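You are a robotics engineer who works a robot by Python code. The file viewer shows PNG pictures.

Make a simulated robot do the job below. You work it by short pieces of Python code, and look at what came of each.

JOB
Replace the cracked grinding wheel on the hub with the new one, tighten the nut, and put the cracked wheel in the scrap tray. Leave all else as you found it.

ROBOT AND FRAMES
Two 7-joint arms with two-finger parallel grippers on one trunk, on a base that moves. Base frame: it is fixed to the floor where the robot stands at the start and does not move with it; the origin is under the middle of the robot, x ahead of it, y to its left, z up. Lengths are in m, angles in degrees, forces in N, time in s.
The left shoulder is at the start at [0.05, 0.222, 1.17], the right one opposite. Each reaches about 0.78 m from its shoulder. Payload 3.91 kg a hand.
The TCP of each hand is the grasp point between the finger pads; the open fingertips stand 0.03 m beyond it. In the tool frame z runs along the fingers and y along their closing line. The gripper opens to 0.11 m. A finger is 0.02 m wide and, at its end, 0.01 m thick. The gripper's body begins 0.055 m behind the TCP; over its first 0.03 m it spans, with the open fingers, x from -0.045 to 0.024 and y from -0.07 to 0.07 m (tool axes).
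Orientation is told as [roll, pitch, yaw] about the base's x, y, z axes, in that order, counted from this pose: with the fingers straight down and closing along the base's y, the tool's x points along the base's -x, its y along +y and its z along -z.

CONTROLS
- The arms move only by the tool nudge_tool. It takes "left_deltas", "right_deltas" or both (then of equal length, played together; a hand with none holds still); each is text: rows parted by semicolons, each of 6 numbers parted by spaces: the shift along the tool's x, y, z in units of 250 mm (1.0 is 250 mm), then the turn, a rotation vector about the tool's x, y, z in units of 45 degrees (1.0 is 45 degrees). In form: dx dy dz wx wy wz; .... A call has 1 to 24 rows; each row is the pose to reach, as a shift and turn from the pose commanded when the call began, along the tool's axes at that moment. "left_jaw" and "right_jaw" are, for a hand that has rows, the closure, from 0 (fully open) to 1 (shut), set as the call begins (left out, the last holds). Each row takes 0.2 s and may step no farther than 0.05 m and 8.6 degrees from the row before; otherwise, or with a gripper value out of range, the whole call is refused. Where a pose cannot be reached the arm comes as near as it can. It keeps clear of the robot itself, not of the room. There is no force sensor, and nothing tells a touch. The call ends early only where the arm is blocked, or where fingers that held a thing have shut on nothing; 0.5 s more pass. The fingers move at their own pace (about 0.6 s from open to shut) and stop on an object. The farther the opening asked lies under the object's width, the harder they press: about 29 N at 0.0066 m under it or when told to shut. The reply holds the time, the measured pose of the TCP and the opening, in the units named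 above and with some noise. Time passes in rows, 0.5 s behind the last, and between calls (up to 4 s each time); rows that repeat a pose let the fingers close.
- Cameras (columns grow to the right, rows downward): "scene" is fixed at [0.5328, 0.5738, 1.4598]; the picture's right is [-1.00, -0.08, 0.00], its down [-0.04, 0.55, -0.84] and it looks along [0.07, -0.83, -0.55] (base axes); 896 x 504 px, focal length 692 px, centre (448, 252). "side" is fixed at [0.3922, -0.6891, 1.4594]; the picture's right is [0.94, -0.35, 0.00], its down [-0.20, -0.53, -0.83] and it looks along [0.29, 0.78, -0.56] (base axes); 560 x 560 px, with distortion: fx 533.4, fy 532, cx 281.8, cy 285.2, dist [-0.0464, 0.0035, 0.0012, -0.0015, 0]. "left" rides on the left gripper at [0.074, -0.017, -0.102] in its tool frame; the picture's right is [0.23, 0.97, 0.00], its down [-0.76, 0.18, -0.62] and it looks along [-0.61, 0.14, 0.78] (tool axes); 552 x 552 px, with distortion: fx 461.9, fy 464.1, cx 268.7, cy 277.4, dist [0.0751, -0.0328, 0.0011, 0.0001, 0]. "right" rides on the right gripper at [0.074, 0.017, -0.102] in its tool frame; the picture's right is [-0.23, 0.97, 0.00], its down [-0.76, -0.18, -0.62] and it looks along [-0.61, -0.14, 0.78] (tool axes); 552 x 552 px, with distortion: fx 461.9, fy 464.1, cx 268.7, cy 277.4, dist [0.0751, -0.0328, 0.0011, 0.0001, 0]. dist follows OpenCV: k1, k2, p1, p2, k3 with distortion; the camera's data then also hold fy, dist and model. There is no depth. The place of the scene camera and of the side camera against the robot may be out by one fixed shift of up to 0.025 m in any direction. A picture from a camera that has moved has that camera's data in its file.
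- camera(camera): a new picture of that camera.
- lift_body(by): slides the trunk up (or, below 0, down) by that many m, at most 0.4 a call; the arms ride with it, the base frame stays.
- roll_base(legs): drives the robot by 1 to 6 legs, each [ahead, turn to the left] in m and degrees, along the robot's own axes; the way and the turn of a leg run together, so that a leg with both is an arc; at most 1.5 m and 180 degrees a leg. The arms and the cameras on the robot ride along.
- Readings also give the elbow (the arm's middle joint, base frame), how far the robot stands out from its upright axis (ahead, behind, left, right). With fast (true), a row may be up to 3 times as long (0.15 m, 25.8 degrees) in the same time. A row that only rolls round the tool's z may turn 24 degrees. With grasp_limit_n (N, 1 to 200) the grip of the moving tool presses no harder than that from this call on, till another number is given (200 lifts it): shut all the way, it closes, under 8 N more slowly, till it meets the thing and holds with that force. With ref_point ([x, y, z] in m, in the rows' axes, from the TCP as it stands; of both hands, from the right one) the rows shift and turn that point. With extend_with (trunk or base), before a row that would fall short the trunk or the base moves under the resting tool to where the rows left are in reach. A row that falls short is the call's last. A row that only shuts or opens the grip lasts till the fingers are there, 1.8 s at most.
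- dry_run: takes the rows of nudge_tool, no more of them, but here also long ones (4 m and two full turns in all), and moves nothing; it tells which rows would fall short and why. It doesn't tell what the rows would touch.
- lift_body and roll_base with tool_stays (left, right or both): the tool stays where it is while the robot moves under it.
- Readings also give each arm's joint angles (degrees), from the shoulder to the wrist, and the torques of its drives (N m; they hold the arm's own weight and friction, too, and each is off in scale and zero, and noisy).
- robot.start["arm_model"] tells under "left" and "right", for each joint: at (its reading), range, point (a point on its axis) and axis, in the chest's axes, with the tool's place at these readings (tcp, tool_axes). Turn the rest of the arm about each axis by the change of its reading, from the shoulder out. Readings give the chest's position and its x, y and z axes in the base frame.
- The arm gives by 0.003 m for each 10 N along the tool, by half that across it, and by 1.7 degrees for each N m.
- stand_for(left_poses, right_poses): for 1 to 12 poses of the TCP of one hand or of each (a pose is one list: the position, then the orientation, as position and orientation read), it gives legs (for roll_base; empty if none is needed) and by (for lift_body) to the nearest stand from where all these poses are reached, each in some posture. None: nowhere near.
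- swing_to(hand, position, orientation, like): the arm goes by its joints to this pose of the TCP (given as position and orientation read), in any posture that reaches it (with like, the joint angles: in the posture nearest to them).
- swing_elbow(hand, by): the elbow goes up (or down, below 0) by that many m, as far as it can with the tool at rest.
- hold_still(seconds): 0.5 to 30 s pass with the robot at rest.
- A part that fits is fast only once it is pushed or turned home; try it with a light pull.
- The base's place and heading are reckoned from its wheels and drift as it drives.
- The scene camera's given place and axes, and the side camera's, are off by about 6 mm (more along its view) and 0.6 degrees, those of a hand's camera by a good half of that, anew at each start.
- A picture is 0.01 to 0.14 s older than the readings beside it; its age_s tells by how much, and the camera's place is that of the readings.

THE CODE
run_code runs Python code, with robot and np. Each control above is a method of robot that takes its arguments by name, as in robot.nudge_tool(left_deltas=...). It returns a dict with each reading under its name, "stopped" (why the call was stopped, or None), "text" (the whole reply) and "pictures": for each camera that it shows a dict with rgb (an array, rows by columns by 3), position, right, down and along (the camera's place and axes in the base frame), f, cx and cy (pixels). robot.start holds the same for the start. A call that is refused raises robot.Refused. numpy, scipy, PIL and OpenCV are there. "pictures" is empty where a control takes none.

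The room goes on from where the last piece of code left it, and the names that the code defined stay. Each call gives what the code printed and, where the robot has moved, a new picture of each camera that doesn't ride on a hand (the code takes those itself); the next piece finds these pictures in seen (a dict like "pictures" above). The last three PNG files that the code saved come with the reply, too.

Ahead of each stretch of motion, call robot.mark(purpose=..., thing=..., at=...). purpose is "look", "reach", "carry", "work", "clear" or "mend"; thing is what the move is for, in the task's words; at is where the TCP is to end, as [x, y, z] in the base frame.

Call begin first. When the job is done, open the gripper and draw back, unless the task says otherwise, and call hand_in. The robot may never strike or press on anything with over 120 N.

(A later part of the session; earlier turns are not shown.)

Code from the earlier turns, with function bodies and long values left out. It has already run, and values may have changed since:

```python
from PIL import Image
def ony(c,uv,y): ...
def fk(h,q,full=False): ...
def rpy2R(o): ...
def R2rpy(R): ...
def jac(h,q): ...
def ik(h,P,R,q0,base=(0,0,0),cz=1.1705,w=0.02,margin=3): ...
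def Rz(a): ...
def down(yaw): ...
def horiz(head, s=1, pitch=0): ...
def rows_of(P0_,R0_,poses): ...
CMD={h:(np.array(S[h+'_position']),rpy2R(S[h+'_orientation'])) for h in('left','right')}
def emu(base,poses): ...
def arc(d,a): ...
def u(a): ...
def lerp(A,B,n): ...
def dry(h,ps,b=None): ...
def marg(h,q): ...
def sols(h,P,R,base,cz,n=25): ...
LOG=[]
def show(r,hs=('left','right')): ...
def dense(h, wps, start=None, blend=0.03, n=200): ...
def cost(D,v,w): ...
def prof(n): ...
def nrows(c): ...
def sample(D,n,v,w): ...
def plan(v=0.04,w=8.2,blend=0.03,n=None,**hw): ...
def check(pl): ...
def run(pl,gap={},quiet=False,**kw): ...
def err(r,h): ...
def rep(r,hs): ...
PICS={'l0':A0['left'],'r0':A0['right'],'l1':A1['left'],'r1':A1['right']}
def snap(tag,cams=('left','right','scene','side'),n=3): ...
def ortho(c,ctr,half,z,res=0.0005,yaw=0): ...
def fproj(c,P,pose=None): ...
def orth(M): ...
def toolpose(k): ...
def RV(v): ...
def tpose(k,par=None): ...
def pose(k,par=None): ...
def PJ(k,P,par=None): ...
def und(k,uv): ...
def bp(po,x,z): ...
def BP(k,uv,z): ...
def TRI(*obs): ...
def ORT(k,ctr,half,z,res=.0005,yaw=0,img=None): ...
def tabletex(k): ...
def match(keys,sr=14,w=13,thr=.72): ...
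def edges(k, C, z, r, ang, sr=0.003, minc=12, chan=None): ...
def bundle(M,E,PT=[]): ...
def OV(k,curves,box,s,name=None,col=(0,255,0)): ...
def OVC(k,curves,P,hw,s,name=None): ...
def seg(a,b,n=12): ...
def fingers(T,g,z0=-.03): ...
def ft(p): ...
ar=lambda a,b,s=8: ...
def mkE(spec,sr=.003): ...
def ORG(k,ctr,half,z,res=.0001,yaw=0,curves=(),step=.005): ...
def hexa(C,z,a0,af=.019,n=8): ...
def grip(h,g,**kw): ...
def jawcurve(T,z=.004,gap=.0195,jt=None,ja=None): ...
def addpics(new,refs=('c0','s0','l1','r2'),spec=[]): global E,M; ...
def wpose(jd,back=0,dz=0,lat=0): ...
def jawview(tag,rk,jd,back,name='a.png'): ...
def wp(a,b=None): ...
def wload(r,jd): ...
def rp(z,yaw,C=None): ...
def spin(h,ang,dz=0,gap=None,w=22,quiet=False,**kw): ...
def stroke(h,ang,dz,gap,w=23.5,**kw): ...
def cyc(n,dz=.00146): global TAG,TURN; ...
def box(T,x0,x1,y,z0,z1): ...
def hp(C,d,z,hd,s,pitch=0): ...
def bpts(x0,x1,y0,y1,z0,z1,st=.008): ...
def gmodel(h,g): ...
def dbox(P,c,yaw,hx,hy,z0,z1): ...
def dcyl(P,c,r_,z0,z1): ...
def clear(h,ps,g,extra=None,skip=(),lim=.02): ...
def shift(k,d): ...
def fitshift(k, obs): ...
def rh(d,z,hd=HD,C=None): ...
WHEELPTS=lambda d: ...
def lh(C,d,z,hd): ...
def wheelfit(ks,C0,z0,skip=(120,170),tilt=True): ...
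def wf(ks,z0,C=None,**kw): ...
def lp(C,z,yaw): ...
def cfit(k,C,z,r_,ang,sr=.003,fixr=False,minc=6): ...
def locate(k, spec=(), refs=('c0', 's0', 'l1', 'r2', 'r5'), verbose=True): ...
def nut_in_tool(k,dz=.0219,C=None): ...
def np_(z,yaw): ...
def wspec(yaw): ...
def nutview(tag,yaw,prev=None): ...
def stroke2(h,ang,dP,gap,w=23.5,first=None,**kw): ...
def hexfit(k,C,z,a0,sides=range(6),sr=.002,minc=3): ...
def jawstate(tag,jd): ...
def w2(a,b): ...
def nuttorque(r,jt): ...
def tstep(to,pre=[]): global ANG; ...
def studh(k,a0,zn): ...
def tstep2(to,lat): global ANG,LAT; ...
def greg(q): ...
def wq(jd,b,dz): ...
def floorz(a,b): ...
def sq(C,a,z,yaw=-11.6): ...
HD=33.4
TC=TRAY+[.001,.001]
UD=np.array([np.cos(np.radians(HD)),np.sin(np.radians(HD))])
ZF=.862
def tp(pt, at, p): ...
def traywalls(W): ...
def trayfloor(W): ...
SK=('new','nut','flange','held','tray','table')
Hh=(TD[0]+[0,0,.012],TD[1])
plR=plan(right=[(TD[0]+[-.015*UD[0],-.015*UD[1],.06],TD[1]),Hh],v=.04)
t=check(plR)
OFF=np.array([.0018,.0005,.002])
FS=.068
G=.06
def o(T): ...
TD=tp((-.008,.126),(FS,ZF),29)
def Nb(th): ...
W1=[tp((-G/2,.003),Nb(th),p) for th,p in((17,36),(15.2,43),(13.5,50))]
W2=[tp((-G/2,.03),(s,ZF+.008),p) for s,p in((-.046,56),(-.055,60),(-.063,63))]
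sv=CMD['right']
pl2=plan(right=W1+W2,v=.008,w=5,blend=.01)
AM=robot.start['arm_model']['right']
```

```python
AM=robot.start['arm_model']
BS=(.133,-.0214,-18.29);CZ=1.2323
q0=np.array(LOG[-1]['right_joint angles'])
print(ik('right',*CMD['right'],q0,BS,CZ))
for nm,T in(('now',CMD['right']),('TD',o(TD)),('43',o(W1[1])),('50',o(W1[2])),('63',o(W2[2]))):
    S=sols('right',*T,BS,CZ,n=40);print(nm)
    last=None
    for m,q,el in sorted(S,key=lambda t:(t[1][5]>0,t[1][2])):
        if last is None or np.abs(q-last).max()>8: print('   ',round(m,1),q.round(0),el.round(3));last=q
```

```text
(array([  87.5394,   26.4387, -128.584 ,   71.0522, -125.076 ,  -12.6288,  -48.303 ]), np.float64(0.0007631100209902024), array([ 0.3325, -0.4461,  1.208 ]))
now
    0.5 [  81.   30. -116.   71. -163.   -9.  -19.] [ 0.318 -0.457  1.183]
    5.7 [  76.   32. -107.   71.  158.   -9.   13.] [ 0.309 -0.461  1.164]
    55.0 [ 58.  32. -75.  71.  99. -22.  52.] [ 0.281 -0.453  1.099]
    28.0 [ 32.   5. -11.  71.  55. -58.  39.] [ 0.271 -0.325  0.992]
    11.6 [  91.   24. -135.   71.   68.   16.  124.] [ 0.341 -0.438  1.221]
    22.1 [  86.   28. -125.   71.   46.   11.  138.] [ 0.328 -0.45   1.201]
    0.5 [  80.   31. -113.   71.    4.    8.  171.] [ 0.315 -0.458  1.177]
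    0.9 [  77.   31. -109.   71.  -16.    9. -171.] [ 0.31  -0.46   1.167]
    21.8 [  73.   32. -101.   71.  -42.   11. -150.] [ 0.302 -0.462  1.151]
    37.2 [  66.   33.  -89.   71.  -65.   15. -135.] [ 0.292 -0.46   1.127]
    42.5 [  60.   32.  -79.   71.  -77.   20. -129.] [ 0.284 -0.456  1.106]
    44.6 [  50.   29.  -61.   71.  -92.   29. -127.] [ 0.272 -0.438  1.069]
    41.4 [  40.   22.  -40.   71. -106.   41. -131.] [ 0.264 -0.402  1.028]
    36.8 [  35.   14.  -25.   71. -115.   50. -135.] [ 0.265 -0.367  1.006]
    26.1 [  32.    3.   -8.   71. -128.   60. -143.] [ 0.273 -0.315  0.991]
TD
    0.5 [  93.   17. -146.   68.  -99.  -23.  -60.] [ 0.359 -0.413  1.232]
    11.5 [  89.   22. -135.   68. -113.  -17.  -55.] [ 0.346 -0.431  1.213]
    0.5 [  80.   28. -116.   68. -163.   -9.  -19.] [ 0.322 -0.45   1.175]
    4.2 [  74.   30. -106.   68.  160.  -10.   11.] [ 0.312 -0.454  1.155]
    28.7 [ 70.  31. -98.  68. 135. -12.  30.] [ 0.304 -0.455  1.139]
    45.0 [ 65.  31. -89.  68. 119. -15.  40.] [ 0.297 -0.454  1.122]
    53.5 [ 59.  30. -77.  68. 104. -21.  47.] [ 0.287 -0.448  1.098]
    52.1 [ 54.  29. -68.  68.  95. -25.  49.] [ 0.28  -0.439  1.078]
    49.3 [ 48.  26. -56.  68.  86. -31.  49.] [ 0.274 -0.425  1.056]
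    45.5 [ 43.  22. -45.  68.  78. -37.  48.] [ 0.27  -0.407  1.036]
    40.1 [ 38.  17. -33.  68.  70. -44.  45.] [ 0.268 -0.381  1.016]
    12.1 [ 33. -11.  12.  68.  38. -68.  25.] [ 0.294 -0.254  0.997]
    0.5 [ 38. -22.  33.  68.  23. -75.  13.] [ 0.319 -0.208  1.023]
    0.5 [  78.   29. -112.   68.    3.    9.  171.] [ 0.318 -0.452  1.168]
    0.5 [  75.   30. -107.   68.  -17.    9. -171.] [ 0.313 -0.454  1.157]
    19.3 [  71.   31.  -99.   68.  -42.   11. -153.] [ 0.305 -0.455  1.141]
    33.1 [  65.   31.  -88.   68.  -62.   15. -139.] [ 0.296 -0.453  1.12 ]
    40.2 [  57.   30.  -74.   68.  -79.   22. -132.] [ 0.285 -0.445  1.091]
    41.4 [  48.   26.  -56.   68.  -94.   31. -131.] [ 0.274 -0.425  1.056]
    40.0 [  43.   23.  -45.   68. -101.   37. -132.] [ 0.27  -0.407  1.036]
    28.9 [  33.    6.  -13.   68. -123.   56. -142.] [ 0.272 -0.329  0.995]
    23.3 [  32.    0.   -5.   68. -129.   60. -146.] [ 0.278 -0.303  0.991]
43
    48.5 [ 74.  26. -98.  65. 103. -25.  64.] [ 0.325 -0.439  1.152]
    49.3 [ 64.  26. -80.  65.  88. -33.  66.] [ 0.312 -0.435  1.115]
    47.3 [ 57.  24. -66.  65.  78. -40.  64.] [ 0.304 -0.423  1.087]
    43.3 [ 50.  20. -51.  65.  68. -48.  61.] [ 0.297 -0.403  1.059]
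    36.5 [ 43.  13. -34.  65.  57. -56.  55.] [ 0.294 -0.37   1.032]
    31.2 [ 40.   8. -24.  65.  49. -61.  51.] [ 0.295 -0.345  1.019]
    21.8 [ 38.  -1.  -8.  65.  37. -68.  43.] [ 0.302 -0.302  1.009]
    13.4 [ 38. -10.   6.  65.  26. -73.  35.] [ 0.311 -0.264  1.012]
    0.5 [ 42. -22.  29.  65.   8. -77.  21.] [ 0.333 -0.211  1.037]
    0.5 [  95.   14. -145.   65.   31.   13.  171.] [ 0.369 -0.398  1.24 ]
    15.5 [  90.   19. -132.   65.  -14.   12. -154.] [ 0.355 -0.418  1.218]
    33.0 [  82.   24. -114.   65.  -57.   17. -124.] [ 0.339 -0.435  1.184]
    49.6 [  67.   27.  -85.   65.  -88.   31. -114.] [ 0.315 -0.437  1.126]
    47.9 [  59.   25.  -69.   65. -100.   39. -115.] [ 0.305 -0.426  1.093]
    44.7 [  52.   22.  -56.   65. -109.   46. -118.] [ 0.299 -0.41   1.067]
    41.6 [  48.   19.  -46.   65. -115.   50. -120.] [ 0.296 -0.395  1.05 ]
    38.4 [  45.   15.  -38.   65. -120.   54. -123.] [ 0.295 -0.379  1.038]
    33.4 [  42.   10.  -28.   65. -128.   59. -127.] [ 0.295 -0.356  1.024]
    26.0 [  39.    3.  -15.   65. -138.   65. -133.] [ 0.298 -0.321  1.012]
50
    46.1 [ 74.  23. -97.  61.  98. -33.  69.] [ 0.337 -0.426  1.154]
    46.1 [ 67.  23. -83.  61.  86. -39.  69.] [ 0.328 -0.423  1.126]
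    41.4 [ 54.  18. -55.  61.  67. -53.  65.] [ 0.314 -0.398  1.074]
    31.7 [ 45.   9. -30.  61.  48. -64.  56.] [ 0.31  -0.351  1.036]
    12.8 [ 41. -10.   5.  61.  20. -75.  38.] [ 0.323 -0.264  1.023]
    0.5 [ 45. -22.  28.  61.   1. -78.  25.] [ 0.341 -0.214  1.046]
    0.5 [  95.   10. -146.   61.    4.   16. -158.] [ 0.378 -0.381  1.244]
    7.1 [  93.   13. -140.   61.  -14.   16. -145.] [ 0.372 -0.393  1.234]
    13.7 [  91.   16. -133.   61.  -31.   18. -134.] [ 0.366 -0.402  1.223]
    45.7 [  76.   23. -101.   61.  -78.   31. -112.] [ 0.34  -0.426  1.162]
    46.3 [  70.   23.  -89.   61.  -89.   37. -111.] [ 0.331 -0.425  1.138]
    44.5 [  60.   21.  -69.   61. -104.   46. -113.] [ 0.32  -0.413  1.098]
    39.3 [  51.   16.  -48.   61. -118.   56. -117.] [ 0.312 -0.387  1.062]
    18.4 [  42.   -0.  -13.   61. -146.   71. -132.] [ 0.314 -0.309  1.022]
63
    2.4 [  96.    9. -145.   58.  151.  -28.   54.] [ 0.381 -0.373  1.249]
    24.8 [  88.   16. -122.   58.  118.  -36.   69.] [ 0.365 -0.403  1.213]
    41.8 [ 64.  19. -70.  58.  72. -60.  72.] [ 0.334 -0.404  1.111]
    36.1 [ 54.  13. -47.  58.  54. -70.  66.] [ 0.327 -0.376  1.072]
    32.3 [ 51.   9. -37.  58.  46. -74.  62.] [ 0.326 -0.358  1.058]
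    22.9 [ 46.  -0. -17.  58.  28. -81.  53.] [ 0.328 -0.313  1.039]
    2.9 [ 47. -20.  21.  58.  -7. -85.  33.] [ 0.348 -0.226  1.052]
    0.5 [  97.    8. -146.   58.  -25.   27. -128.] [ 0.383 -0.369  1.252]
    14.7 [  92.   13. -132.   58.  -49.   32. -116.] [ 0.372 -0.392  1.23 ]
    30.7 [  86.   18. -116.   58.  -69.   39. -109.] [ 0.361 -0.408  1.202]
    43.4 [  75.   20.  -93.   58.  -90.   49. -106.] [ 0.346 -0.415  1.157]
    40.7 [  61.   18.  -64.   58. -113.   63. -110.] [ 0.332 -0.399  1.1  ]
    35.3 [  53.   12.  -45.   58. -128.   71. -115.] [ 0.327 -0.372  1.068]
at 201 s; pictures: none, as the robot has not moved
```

```python
def Nb2(F,th): return (F-.125*np.cos(np.radians(th)),ZF+.125*np.sin(np.radians(th)))
TD=tp((-.008,.126),(.069,ZF),29)
def mk(pm,h):
    W1=[tp((-G/2,.003),Nb2(.0725,15.8),(29+pm)/2),tp((-G/2,.003),Nb2(.076,13),pm)]
    E=tp((-G/2,.03),(-.049,ZF+h),pm)
    return W1+[E,(E[0]-.012*E[1][:,2]+[0,0,.001],E[1])]
for pm,h in((39,.014),(41,.012),(43,.011)):
    W=mk(pm,h)
    sv=CMD['right'];CMD['right']=TD
    pl2=plan(right=W,v=.008,w=3,blend=.006)
    print(pm,len(pl2['right']),clear('right',pl2['right'],G,skip=SK));CMD['right']=sv
    print(check({'right':[o(TD)]+[o(T) for T in pl2['right']]}))
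    q=q0
    for T in [TD]+pl2['right']:
        q,e,el=ik('right',*o(T),q,BS,CZ,margin=1);print('    ',q.round(0),round(e,2))
T=tpose('r78')
cv=[]
for s in(1,-1):
    for x in(.011,):
        cv+=[seg([x,s*(.008+.017),.008],[x,s*(.008+.017),-.055],40)@T[1].T+T[0],seg([x,s*(.008),.03],[x,s*(.008),-.055],40)@T[1].T+T[0]]
        for z in(.008,-.01,-.025,-.04): cv+=[seg([x,s*.008,z],[x,s*.025,z],18)@T[1].T+T[0]]
OV('r78',cv,(120,140,420,400),4,'c.png');
```

```text
39 10 {('fing', 'walls'): (3.8, 9), ('fing', 'floor'): (4.0, 4), ('body', 'walls'): (14.7, 4)}
11 rows: every row is in reach
     [  86.   25. -129.   68. -125.  -14.  -48.] 0.0
     [  87.   23. -131.   68. -125.  -14.  -46.] 0.0
     [  89.   21. -136.   67. -125.  -14.  -41.] 0.0
     [  91.   17. -140.   65. -126.  -14.  -36.] 0.0
     [  93.   14. -145.   64. -126.  -15.  -31.] 0.0
     [  94.   15. -145.   66. -126.  -15.  -32.] 0.0
     [  94.   17. -145.   67. -126.  -14.  -33.] 0.0
     [  94.   19. -144.   69. -126.  -13.  -35.] 0.0
     [  95.   20. -143.   71. -127.  -13.  -35.] 0.0
     [  96.   21. -143.   73. -127.  -12.  -36.] 0.0
     [  96.   21. -143.   73. -127.  -12.  -36.] 0.0
41 10 {('fing', 'walls'): (3.9, 9), ('fing', 'floor'): (3.2, 5), ('body', 'walls'): (15.9, 1)}
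11 rows: every row is in reach
     [  86.   25. -129.   68. -125.  -14.  -48.] 0.0
     [  87.   23. -131.   68. -125.  -14.  -46.] 0.0
     [  90.   20. -136.   67. -125.  -14.  -41.] 0.0
     [  92.   17. -141.   65. -126.  -14.  -35.] 0.0
     [  94.   14. -146.   64. -128.  -15.  -29.] 0.01
     [  94.   14. -146.   64. -135.  -14.  -22.] 0.01
     [  94.   15. -145.   66. -135.  -13.  -23.] 0.0
     [  95.   17. -144.   68. -135.  -13.  -25.] 0.0
     [  96.   19. -144.   70. -135.  -12.  -26.] 0.0
     [  96.   20. -144.   72. -135.  -12.  -26.] 0.0
     [  97.   20. -144.   72. -135.  -12.  -26.] 0.0
43 11 {('fing', 'walls'): (4.6, 10), ('fing', 'floor'): (2.7, 6), ('body', 'walls'): (16.0, 1)}
12 rows: every row is in reach
     [  86.   25. -129.   68. -125.  -14.  -48.] 0.0
     [  87.   23. -131.   68. -125.  -14.  -46.] 0.0
     [  90.   21. -136.   67. -125.  -14.  -41.] 0.0
     [  92.   17. -141.   66. -126.  -14.  -36.] 0.0
     [  94.   14. -146.   64. -126.  -15.  -31.] 0.0
     [  94.   13. -146.   63. -139.  -14.  -17.] 0.02
     [  94.   13. -146.   64. -144.  -14.  -12.] 0.01
     [  95.   15. -145.   66. -145.  -13.  -13.] 0.0
     [  95.   16. -145.   67. -145.  -12.  -14.] 0.0
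     [  96.   18. -144.   70. -145.  -12.  -14.] 0.0
     [  97.   18. -144.   71. -145.  -11.  -15.] 0.0
     [  97.   19. -144.   71. -145.  -11.  -15.] 0.0
at 201 s; pictures: scene, side, c.png
```

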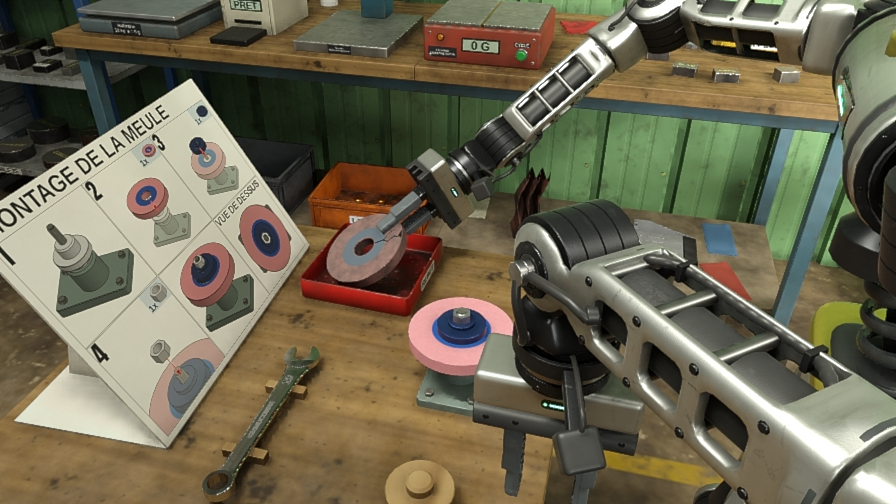

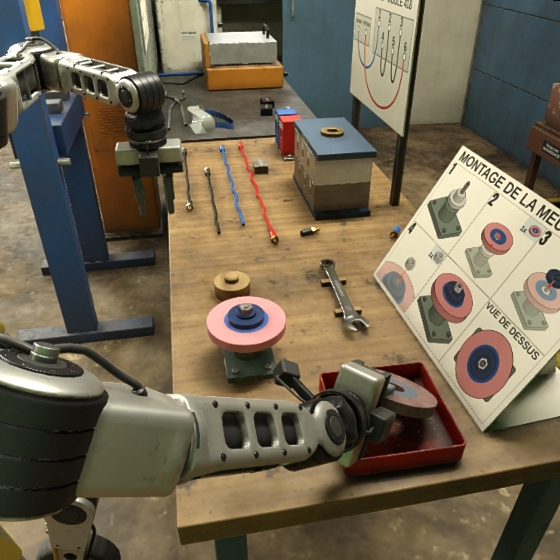

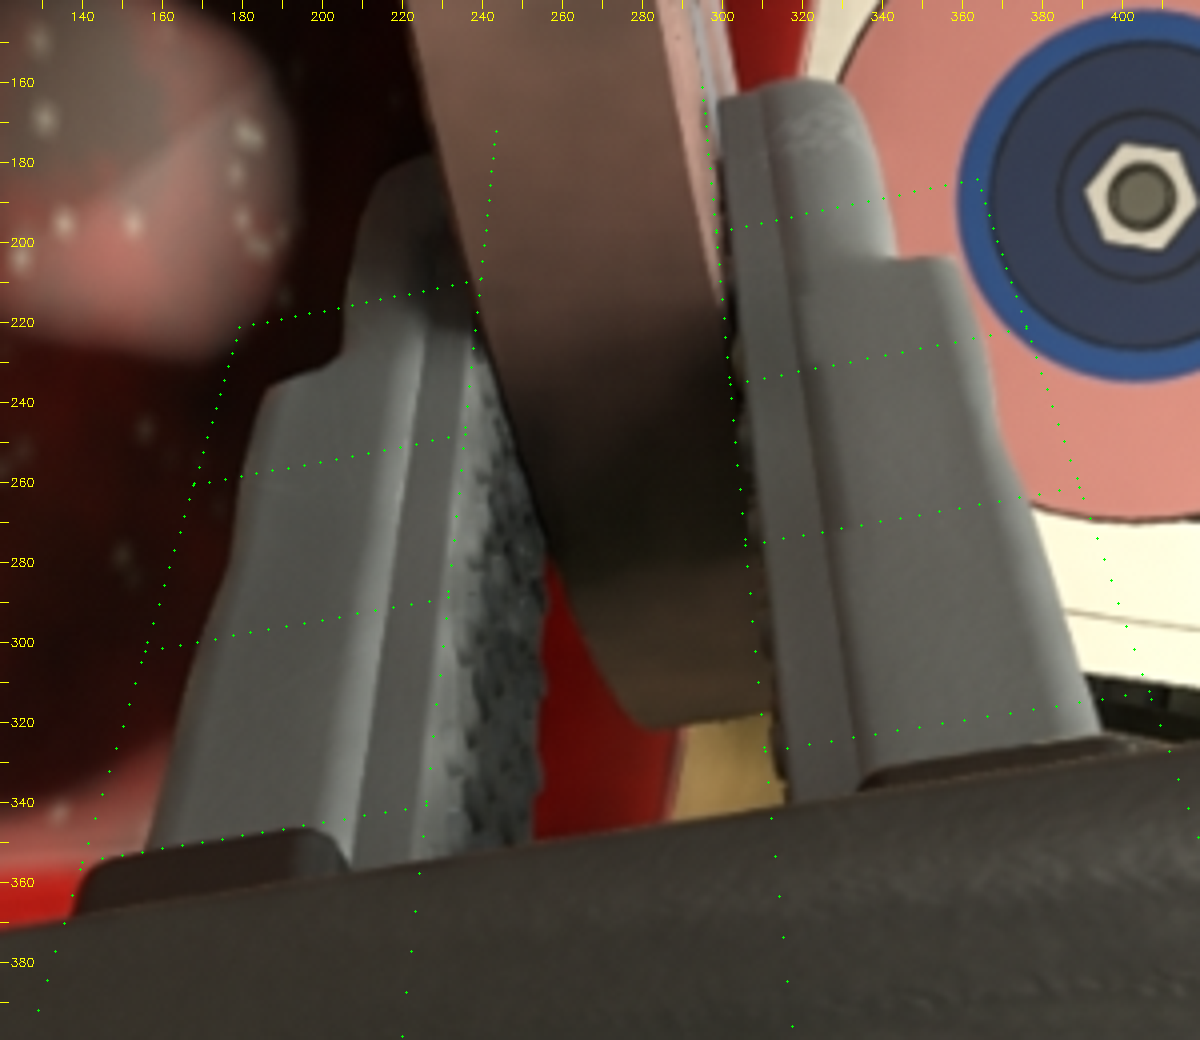

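```python
W=[o(T) for T in mk(40,.012)]
robot.mark(purpose='carry',thing='cracked wheel',at=W[-1][0].tolist())
r=run(plan(right=[o(TD)],v=.006))
if not r['stopped']:
    pl2=plan(right=W,v=.008,w=3,blend=.006)
    t=check(pl2);print(t)
    if 'every row' in t:
        r=grip('right',G)
        snap('79',['scene','right'])
        r=run(pl2)
snap('80',['scene','side','right'])
cv=[sq(TC,.081,.891)]
OVC('c79',cv,[*TC,.9],95,5,'a.png');OVC('c80',cv,[*TC,.9],95,5,'b.png')
OV('r80',cv,(0,0,552,552),2,'c.png');
```

```text
right t 202.7 [0.6952, -0.2814, 0.9319] [60.9, -0.1, -56.6] gap 0.0159 err mm [-0.3 -0.3 -0.2] deg [-0.14  0.03 -0.  ] cz 1.2323 
   q [86.2, 24.8, -128.8, 68.4, -125.1, -13.4, -48.0] tq [16.77, -1.86, 4.92, -2.06, 0.21, -1.31, 0.1] el [0.335, -0.4371, 1.2013]
10 rows: every row is in reach
right t 203.5 [0.6956, -0.2809, 0.9319] [60.9, 0.0, -56.5] gap 0.0601 err mm [ 0.1  0.2 -0.2] deg [-0.06  0.08  0.1 ] cz 1.2323 
   q [86.4, 24.4, -129.2, 68.2, -125.1, -13.6, -47.5] tq [15.54, -0.8, 4.4, -1.86, 0.13, -0.79, -0.01] el [0.3384, -0.4394, 1.2004]
right t 206.0 [0.6751, -0.2917, 0.9278] [50.0, 0.1, -56.5] gap 0.0599 err mm [0.1 2.9 0.8] deg [0.08 0.06 0.1 ] cz 1.2307 
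   q [97.0, 20.5, -144.1, 73.1, -129.7, -12.2, -31.6] tq [14.74, -1.95, 2.56, -2.65, 0.03, -0.36, 0.08] el [0.3477, -0.4213, 1.2477]
at 206 s; pictures: scene, side, a.png, b.png, c.png
```

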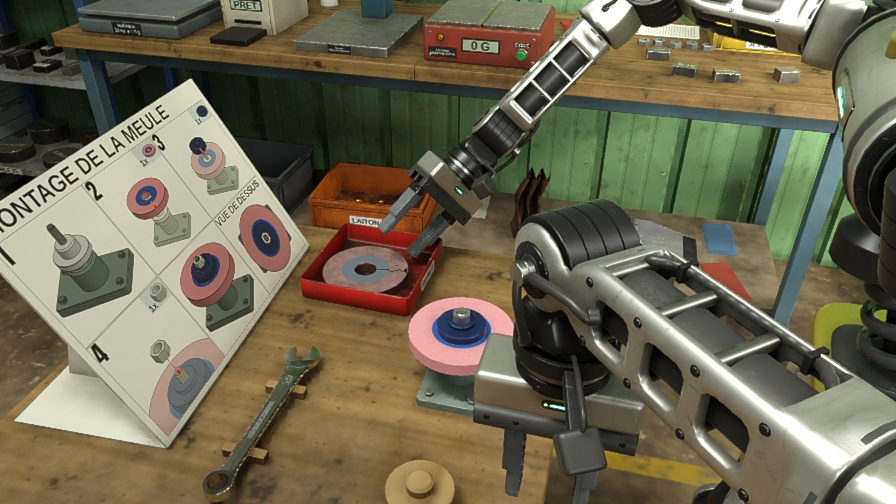

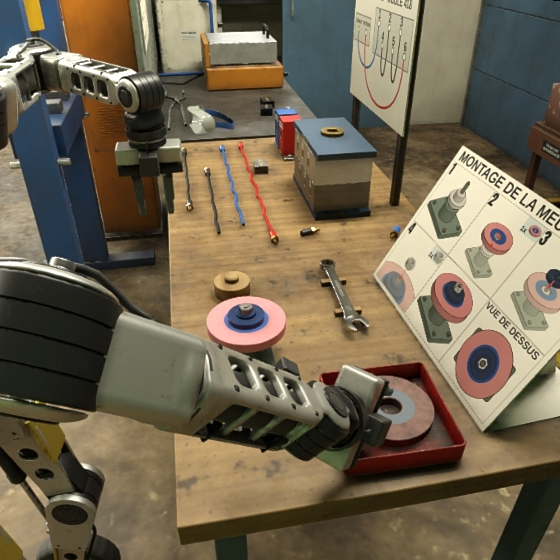

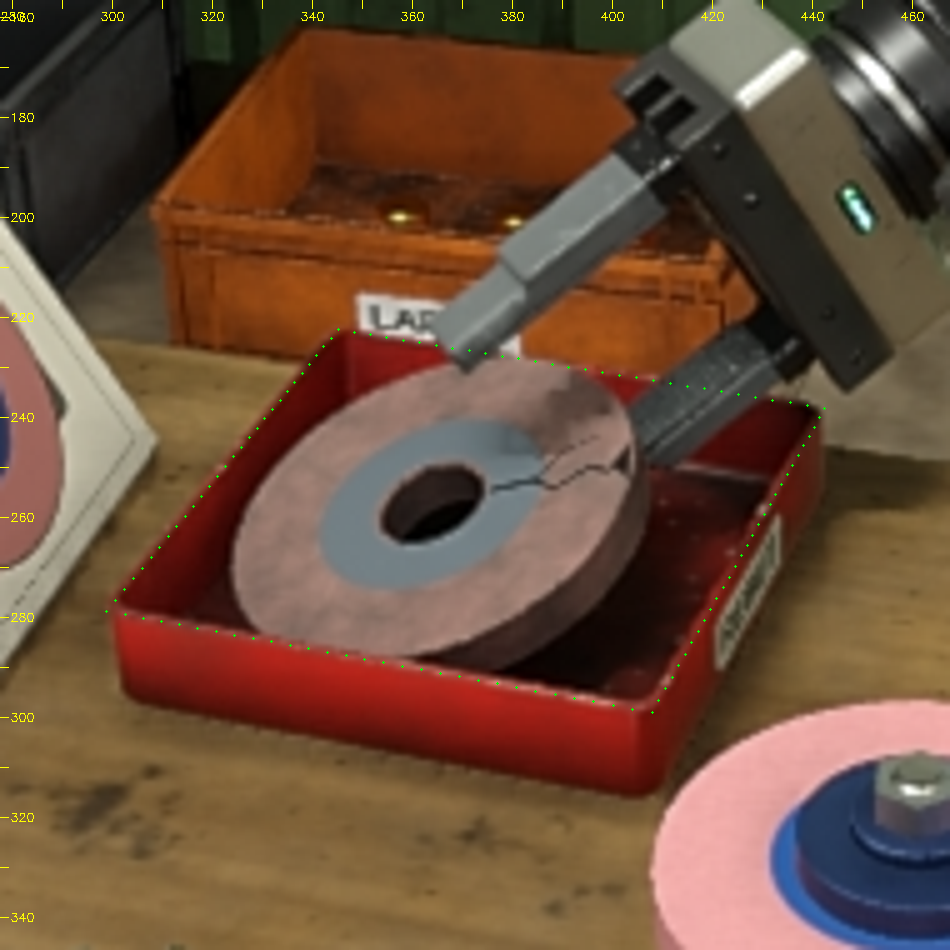

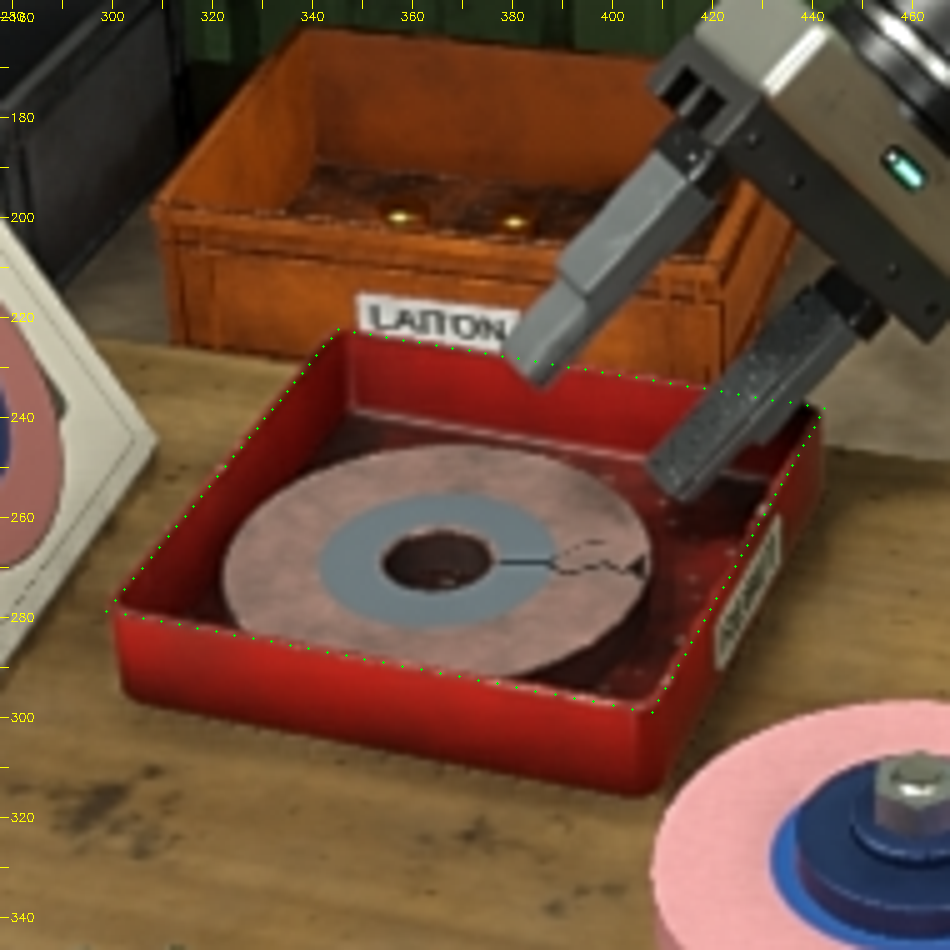

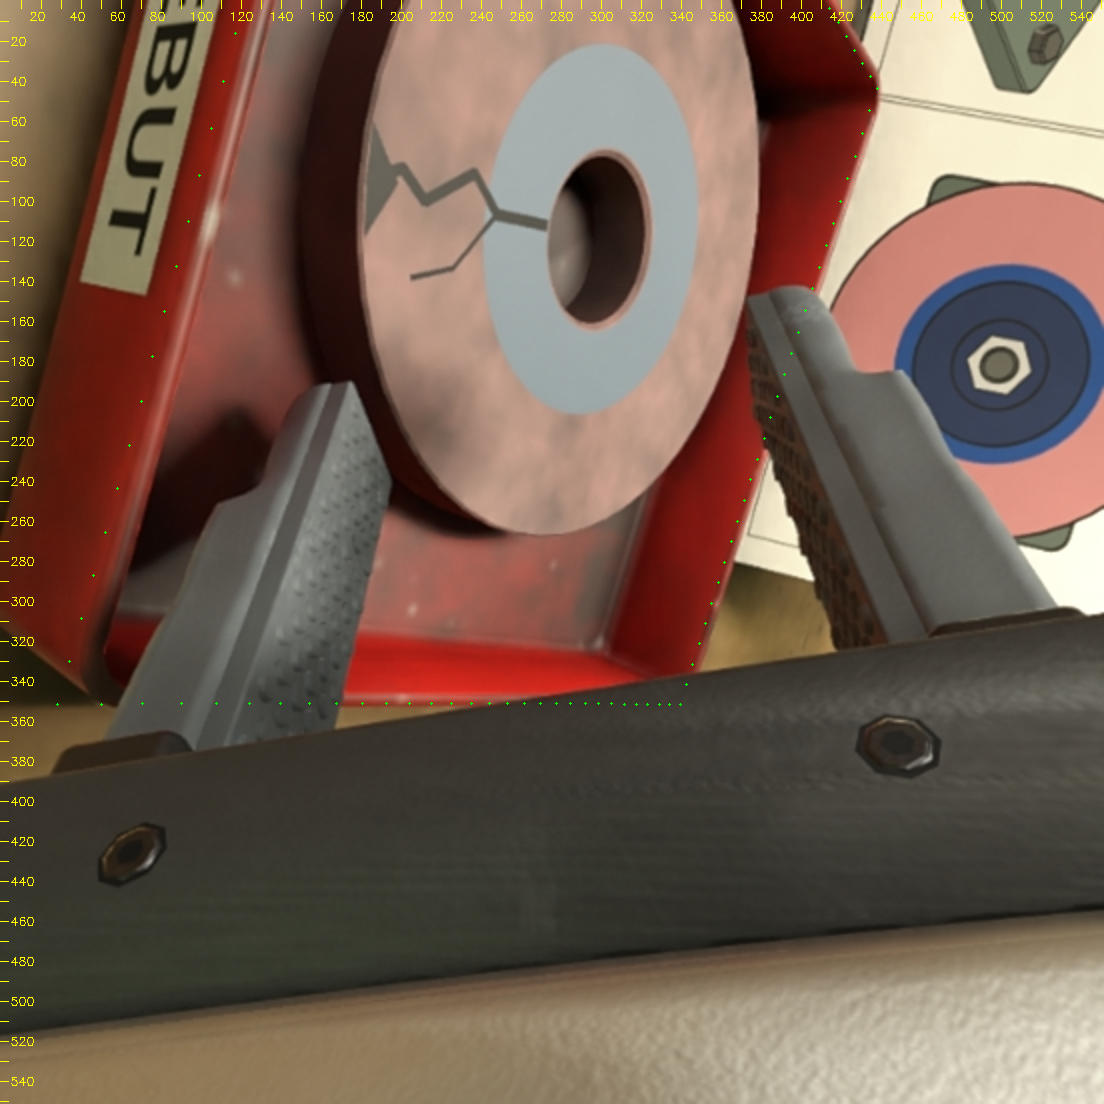

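```python
P,R=CMD['right']
tgt=np.array([.50,-.41,1.02])
plR=plan(right=[(P+[-.045*UD[0],-.045*UD[1],.055],horiz(HD,1,31)),(tgt,horiz(20,1,8))],v=.04,blend=.025)
t=check(plR);print(t,clear('right',plR['right'],G,skip=SK))
if 'every row' in t:
    robot.mark(purpose='clear',thing='cracked wheel',at=tgt.tolist())
    r=run(plR)
    snap('81',['scene','side','right','left'])
    Image.fromarray(PICS['s81']['rgb'].astype(np.uint8)).resize((1120,1120),Image.LANCZOS).save('a.png')
    st=robot.start['pictures']
    A=np.vstack([st['scene']['rgb'],PICS['c81']['rgb']]).astype(np.uint8);Image.fromarray(A).save('b.png')
    B=np.hstack([st['side']['rgb'][90:500,150:560],PICS['s81']['rgb'][90:500,150:560]]).astype(np.uint8);Image.fromarray(B).resize((1640,820),Image.LANCZOS).save('c.png')
```

```text
8 rows: every row is in reach {('fing', 'walls'): (6.4, 1), ('fing', 'floor'): (19.8, 1)}
right t 208.5 [0.4994, -0.408, 1.0227] [81.8, 0.1, -70.1] gap 0.0599 err mm [-0.6  2.   2.7] deg [ 0.03  0.22 -0.1 ] cz 1.2301 
   q [37.5, 78.5, -69.2, 112.6, -116.2, -16.0, -86.1] tq [6.1, 5.27, 4.02, 1.25, -0.09, -1.02, 0.0] el [0.0722, -0.5388, 1.1753]
at 209 s; pictures: scene, side, a.png, b.png, c.png
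```

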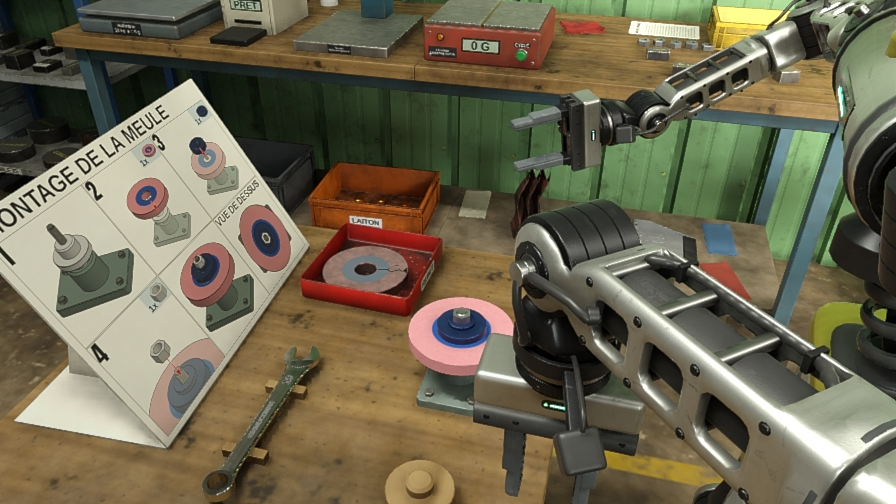

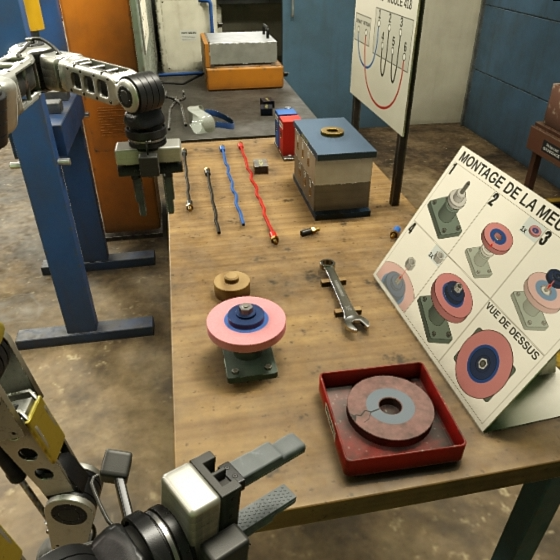

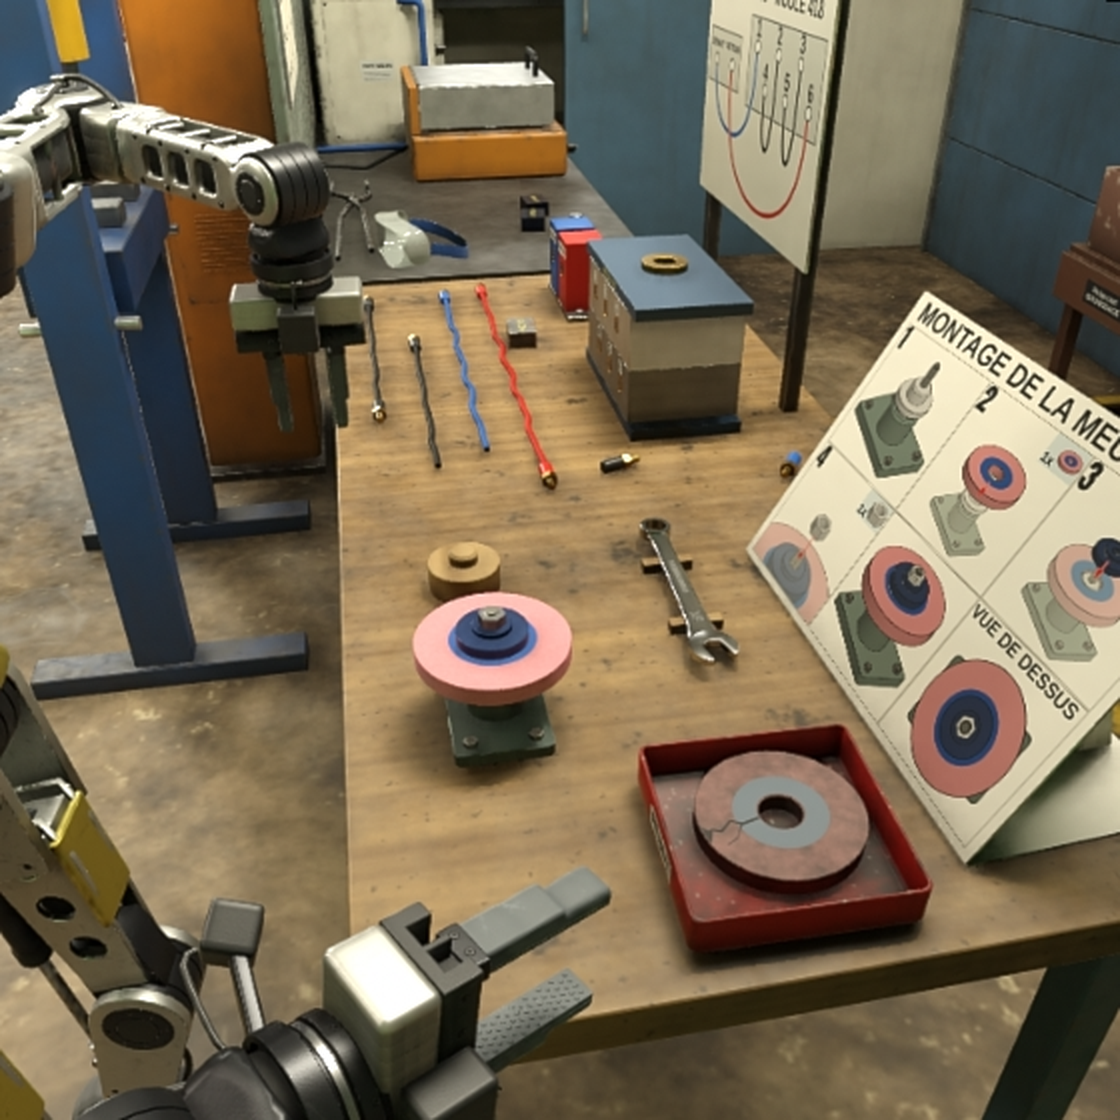

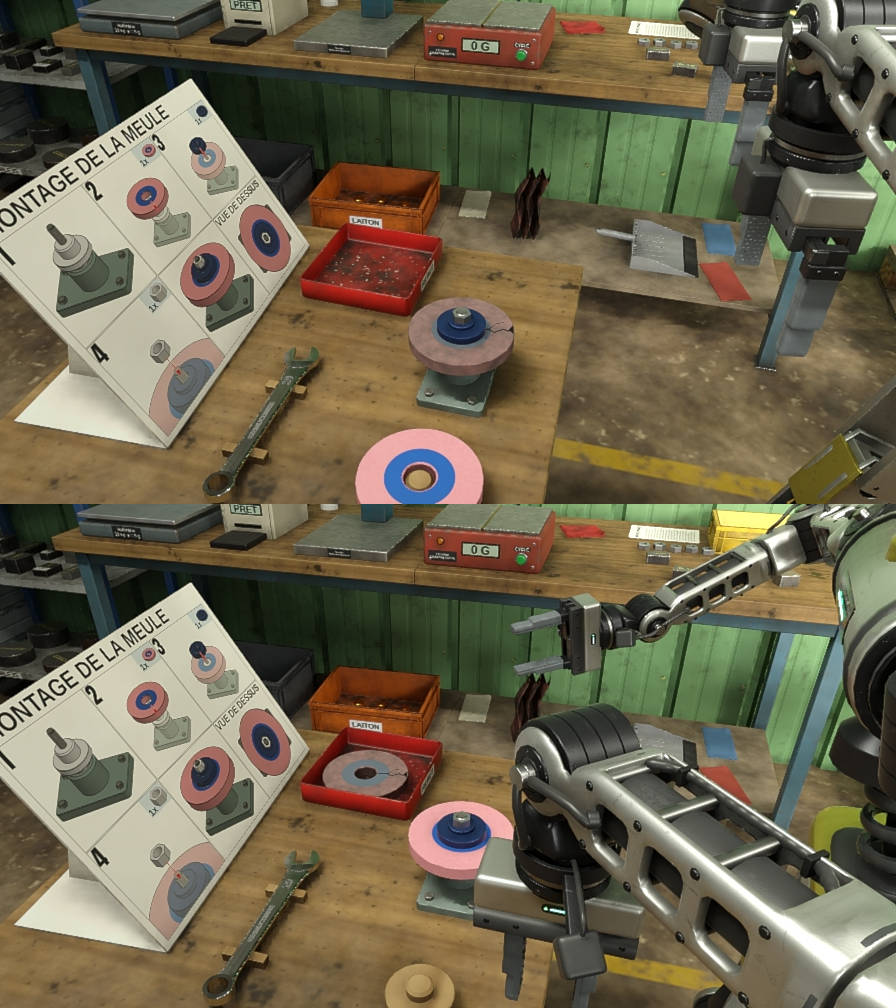

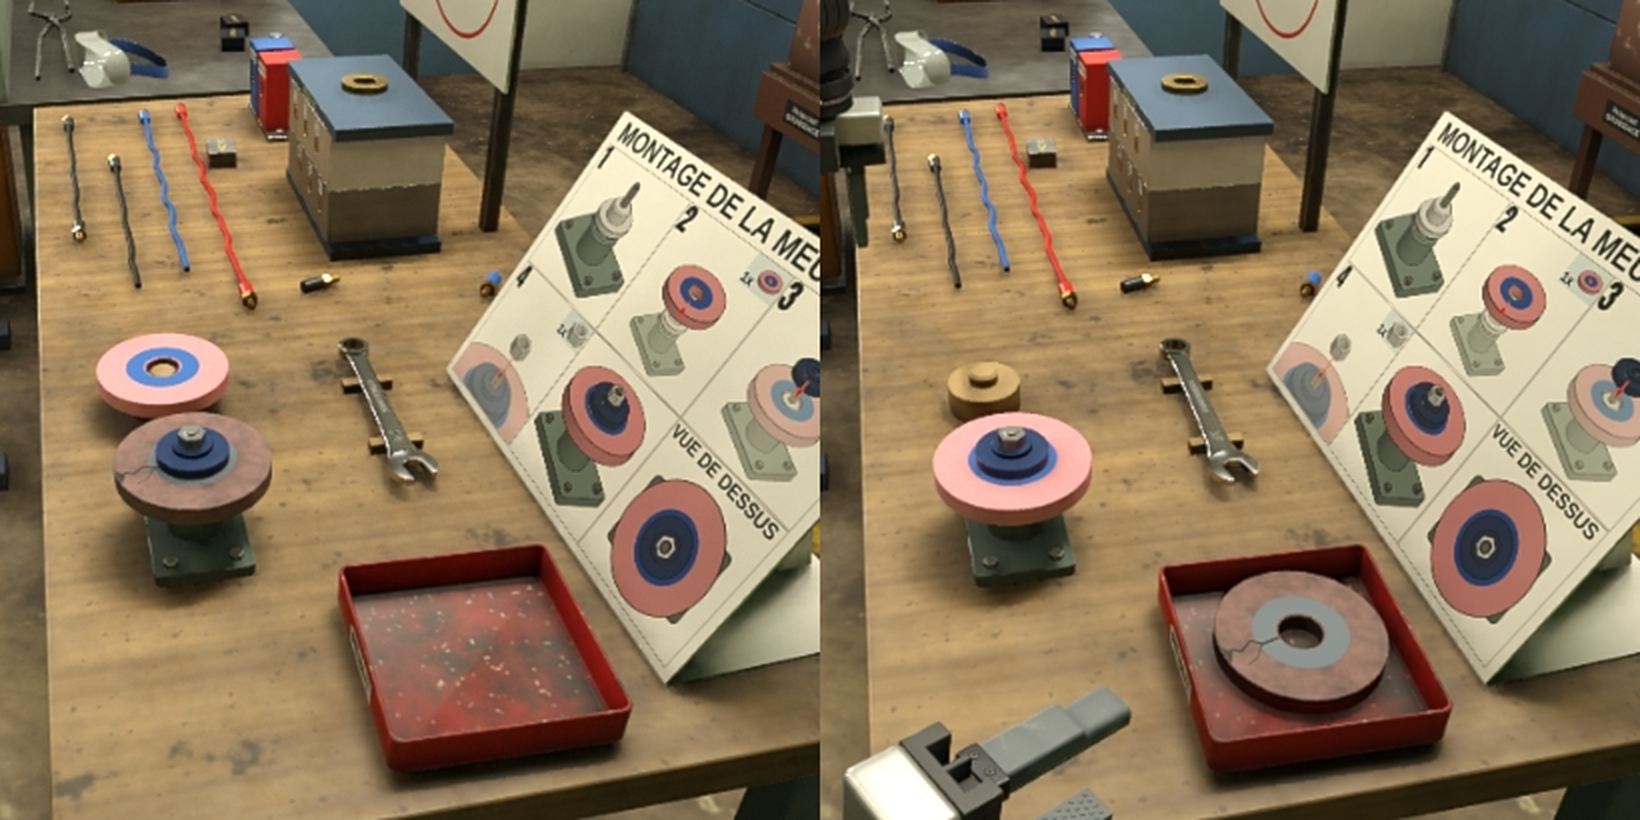

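Request:
hand_in()

```text
Handed in.
```

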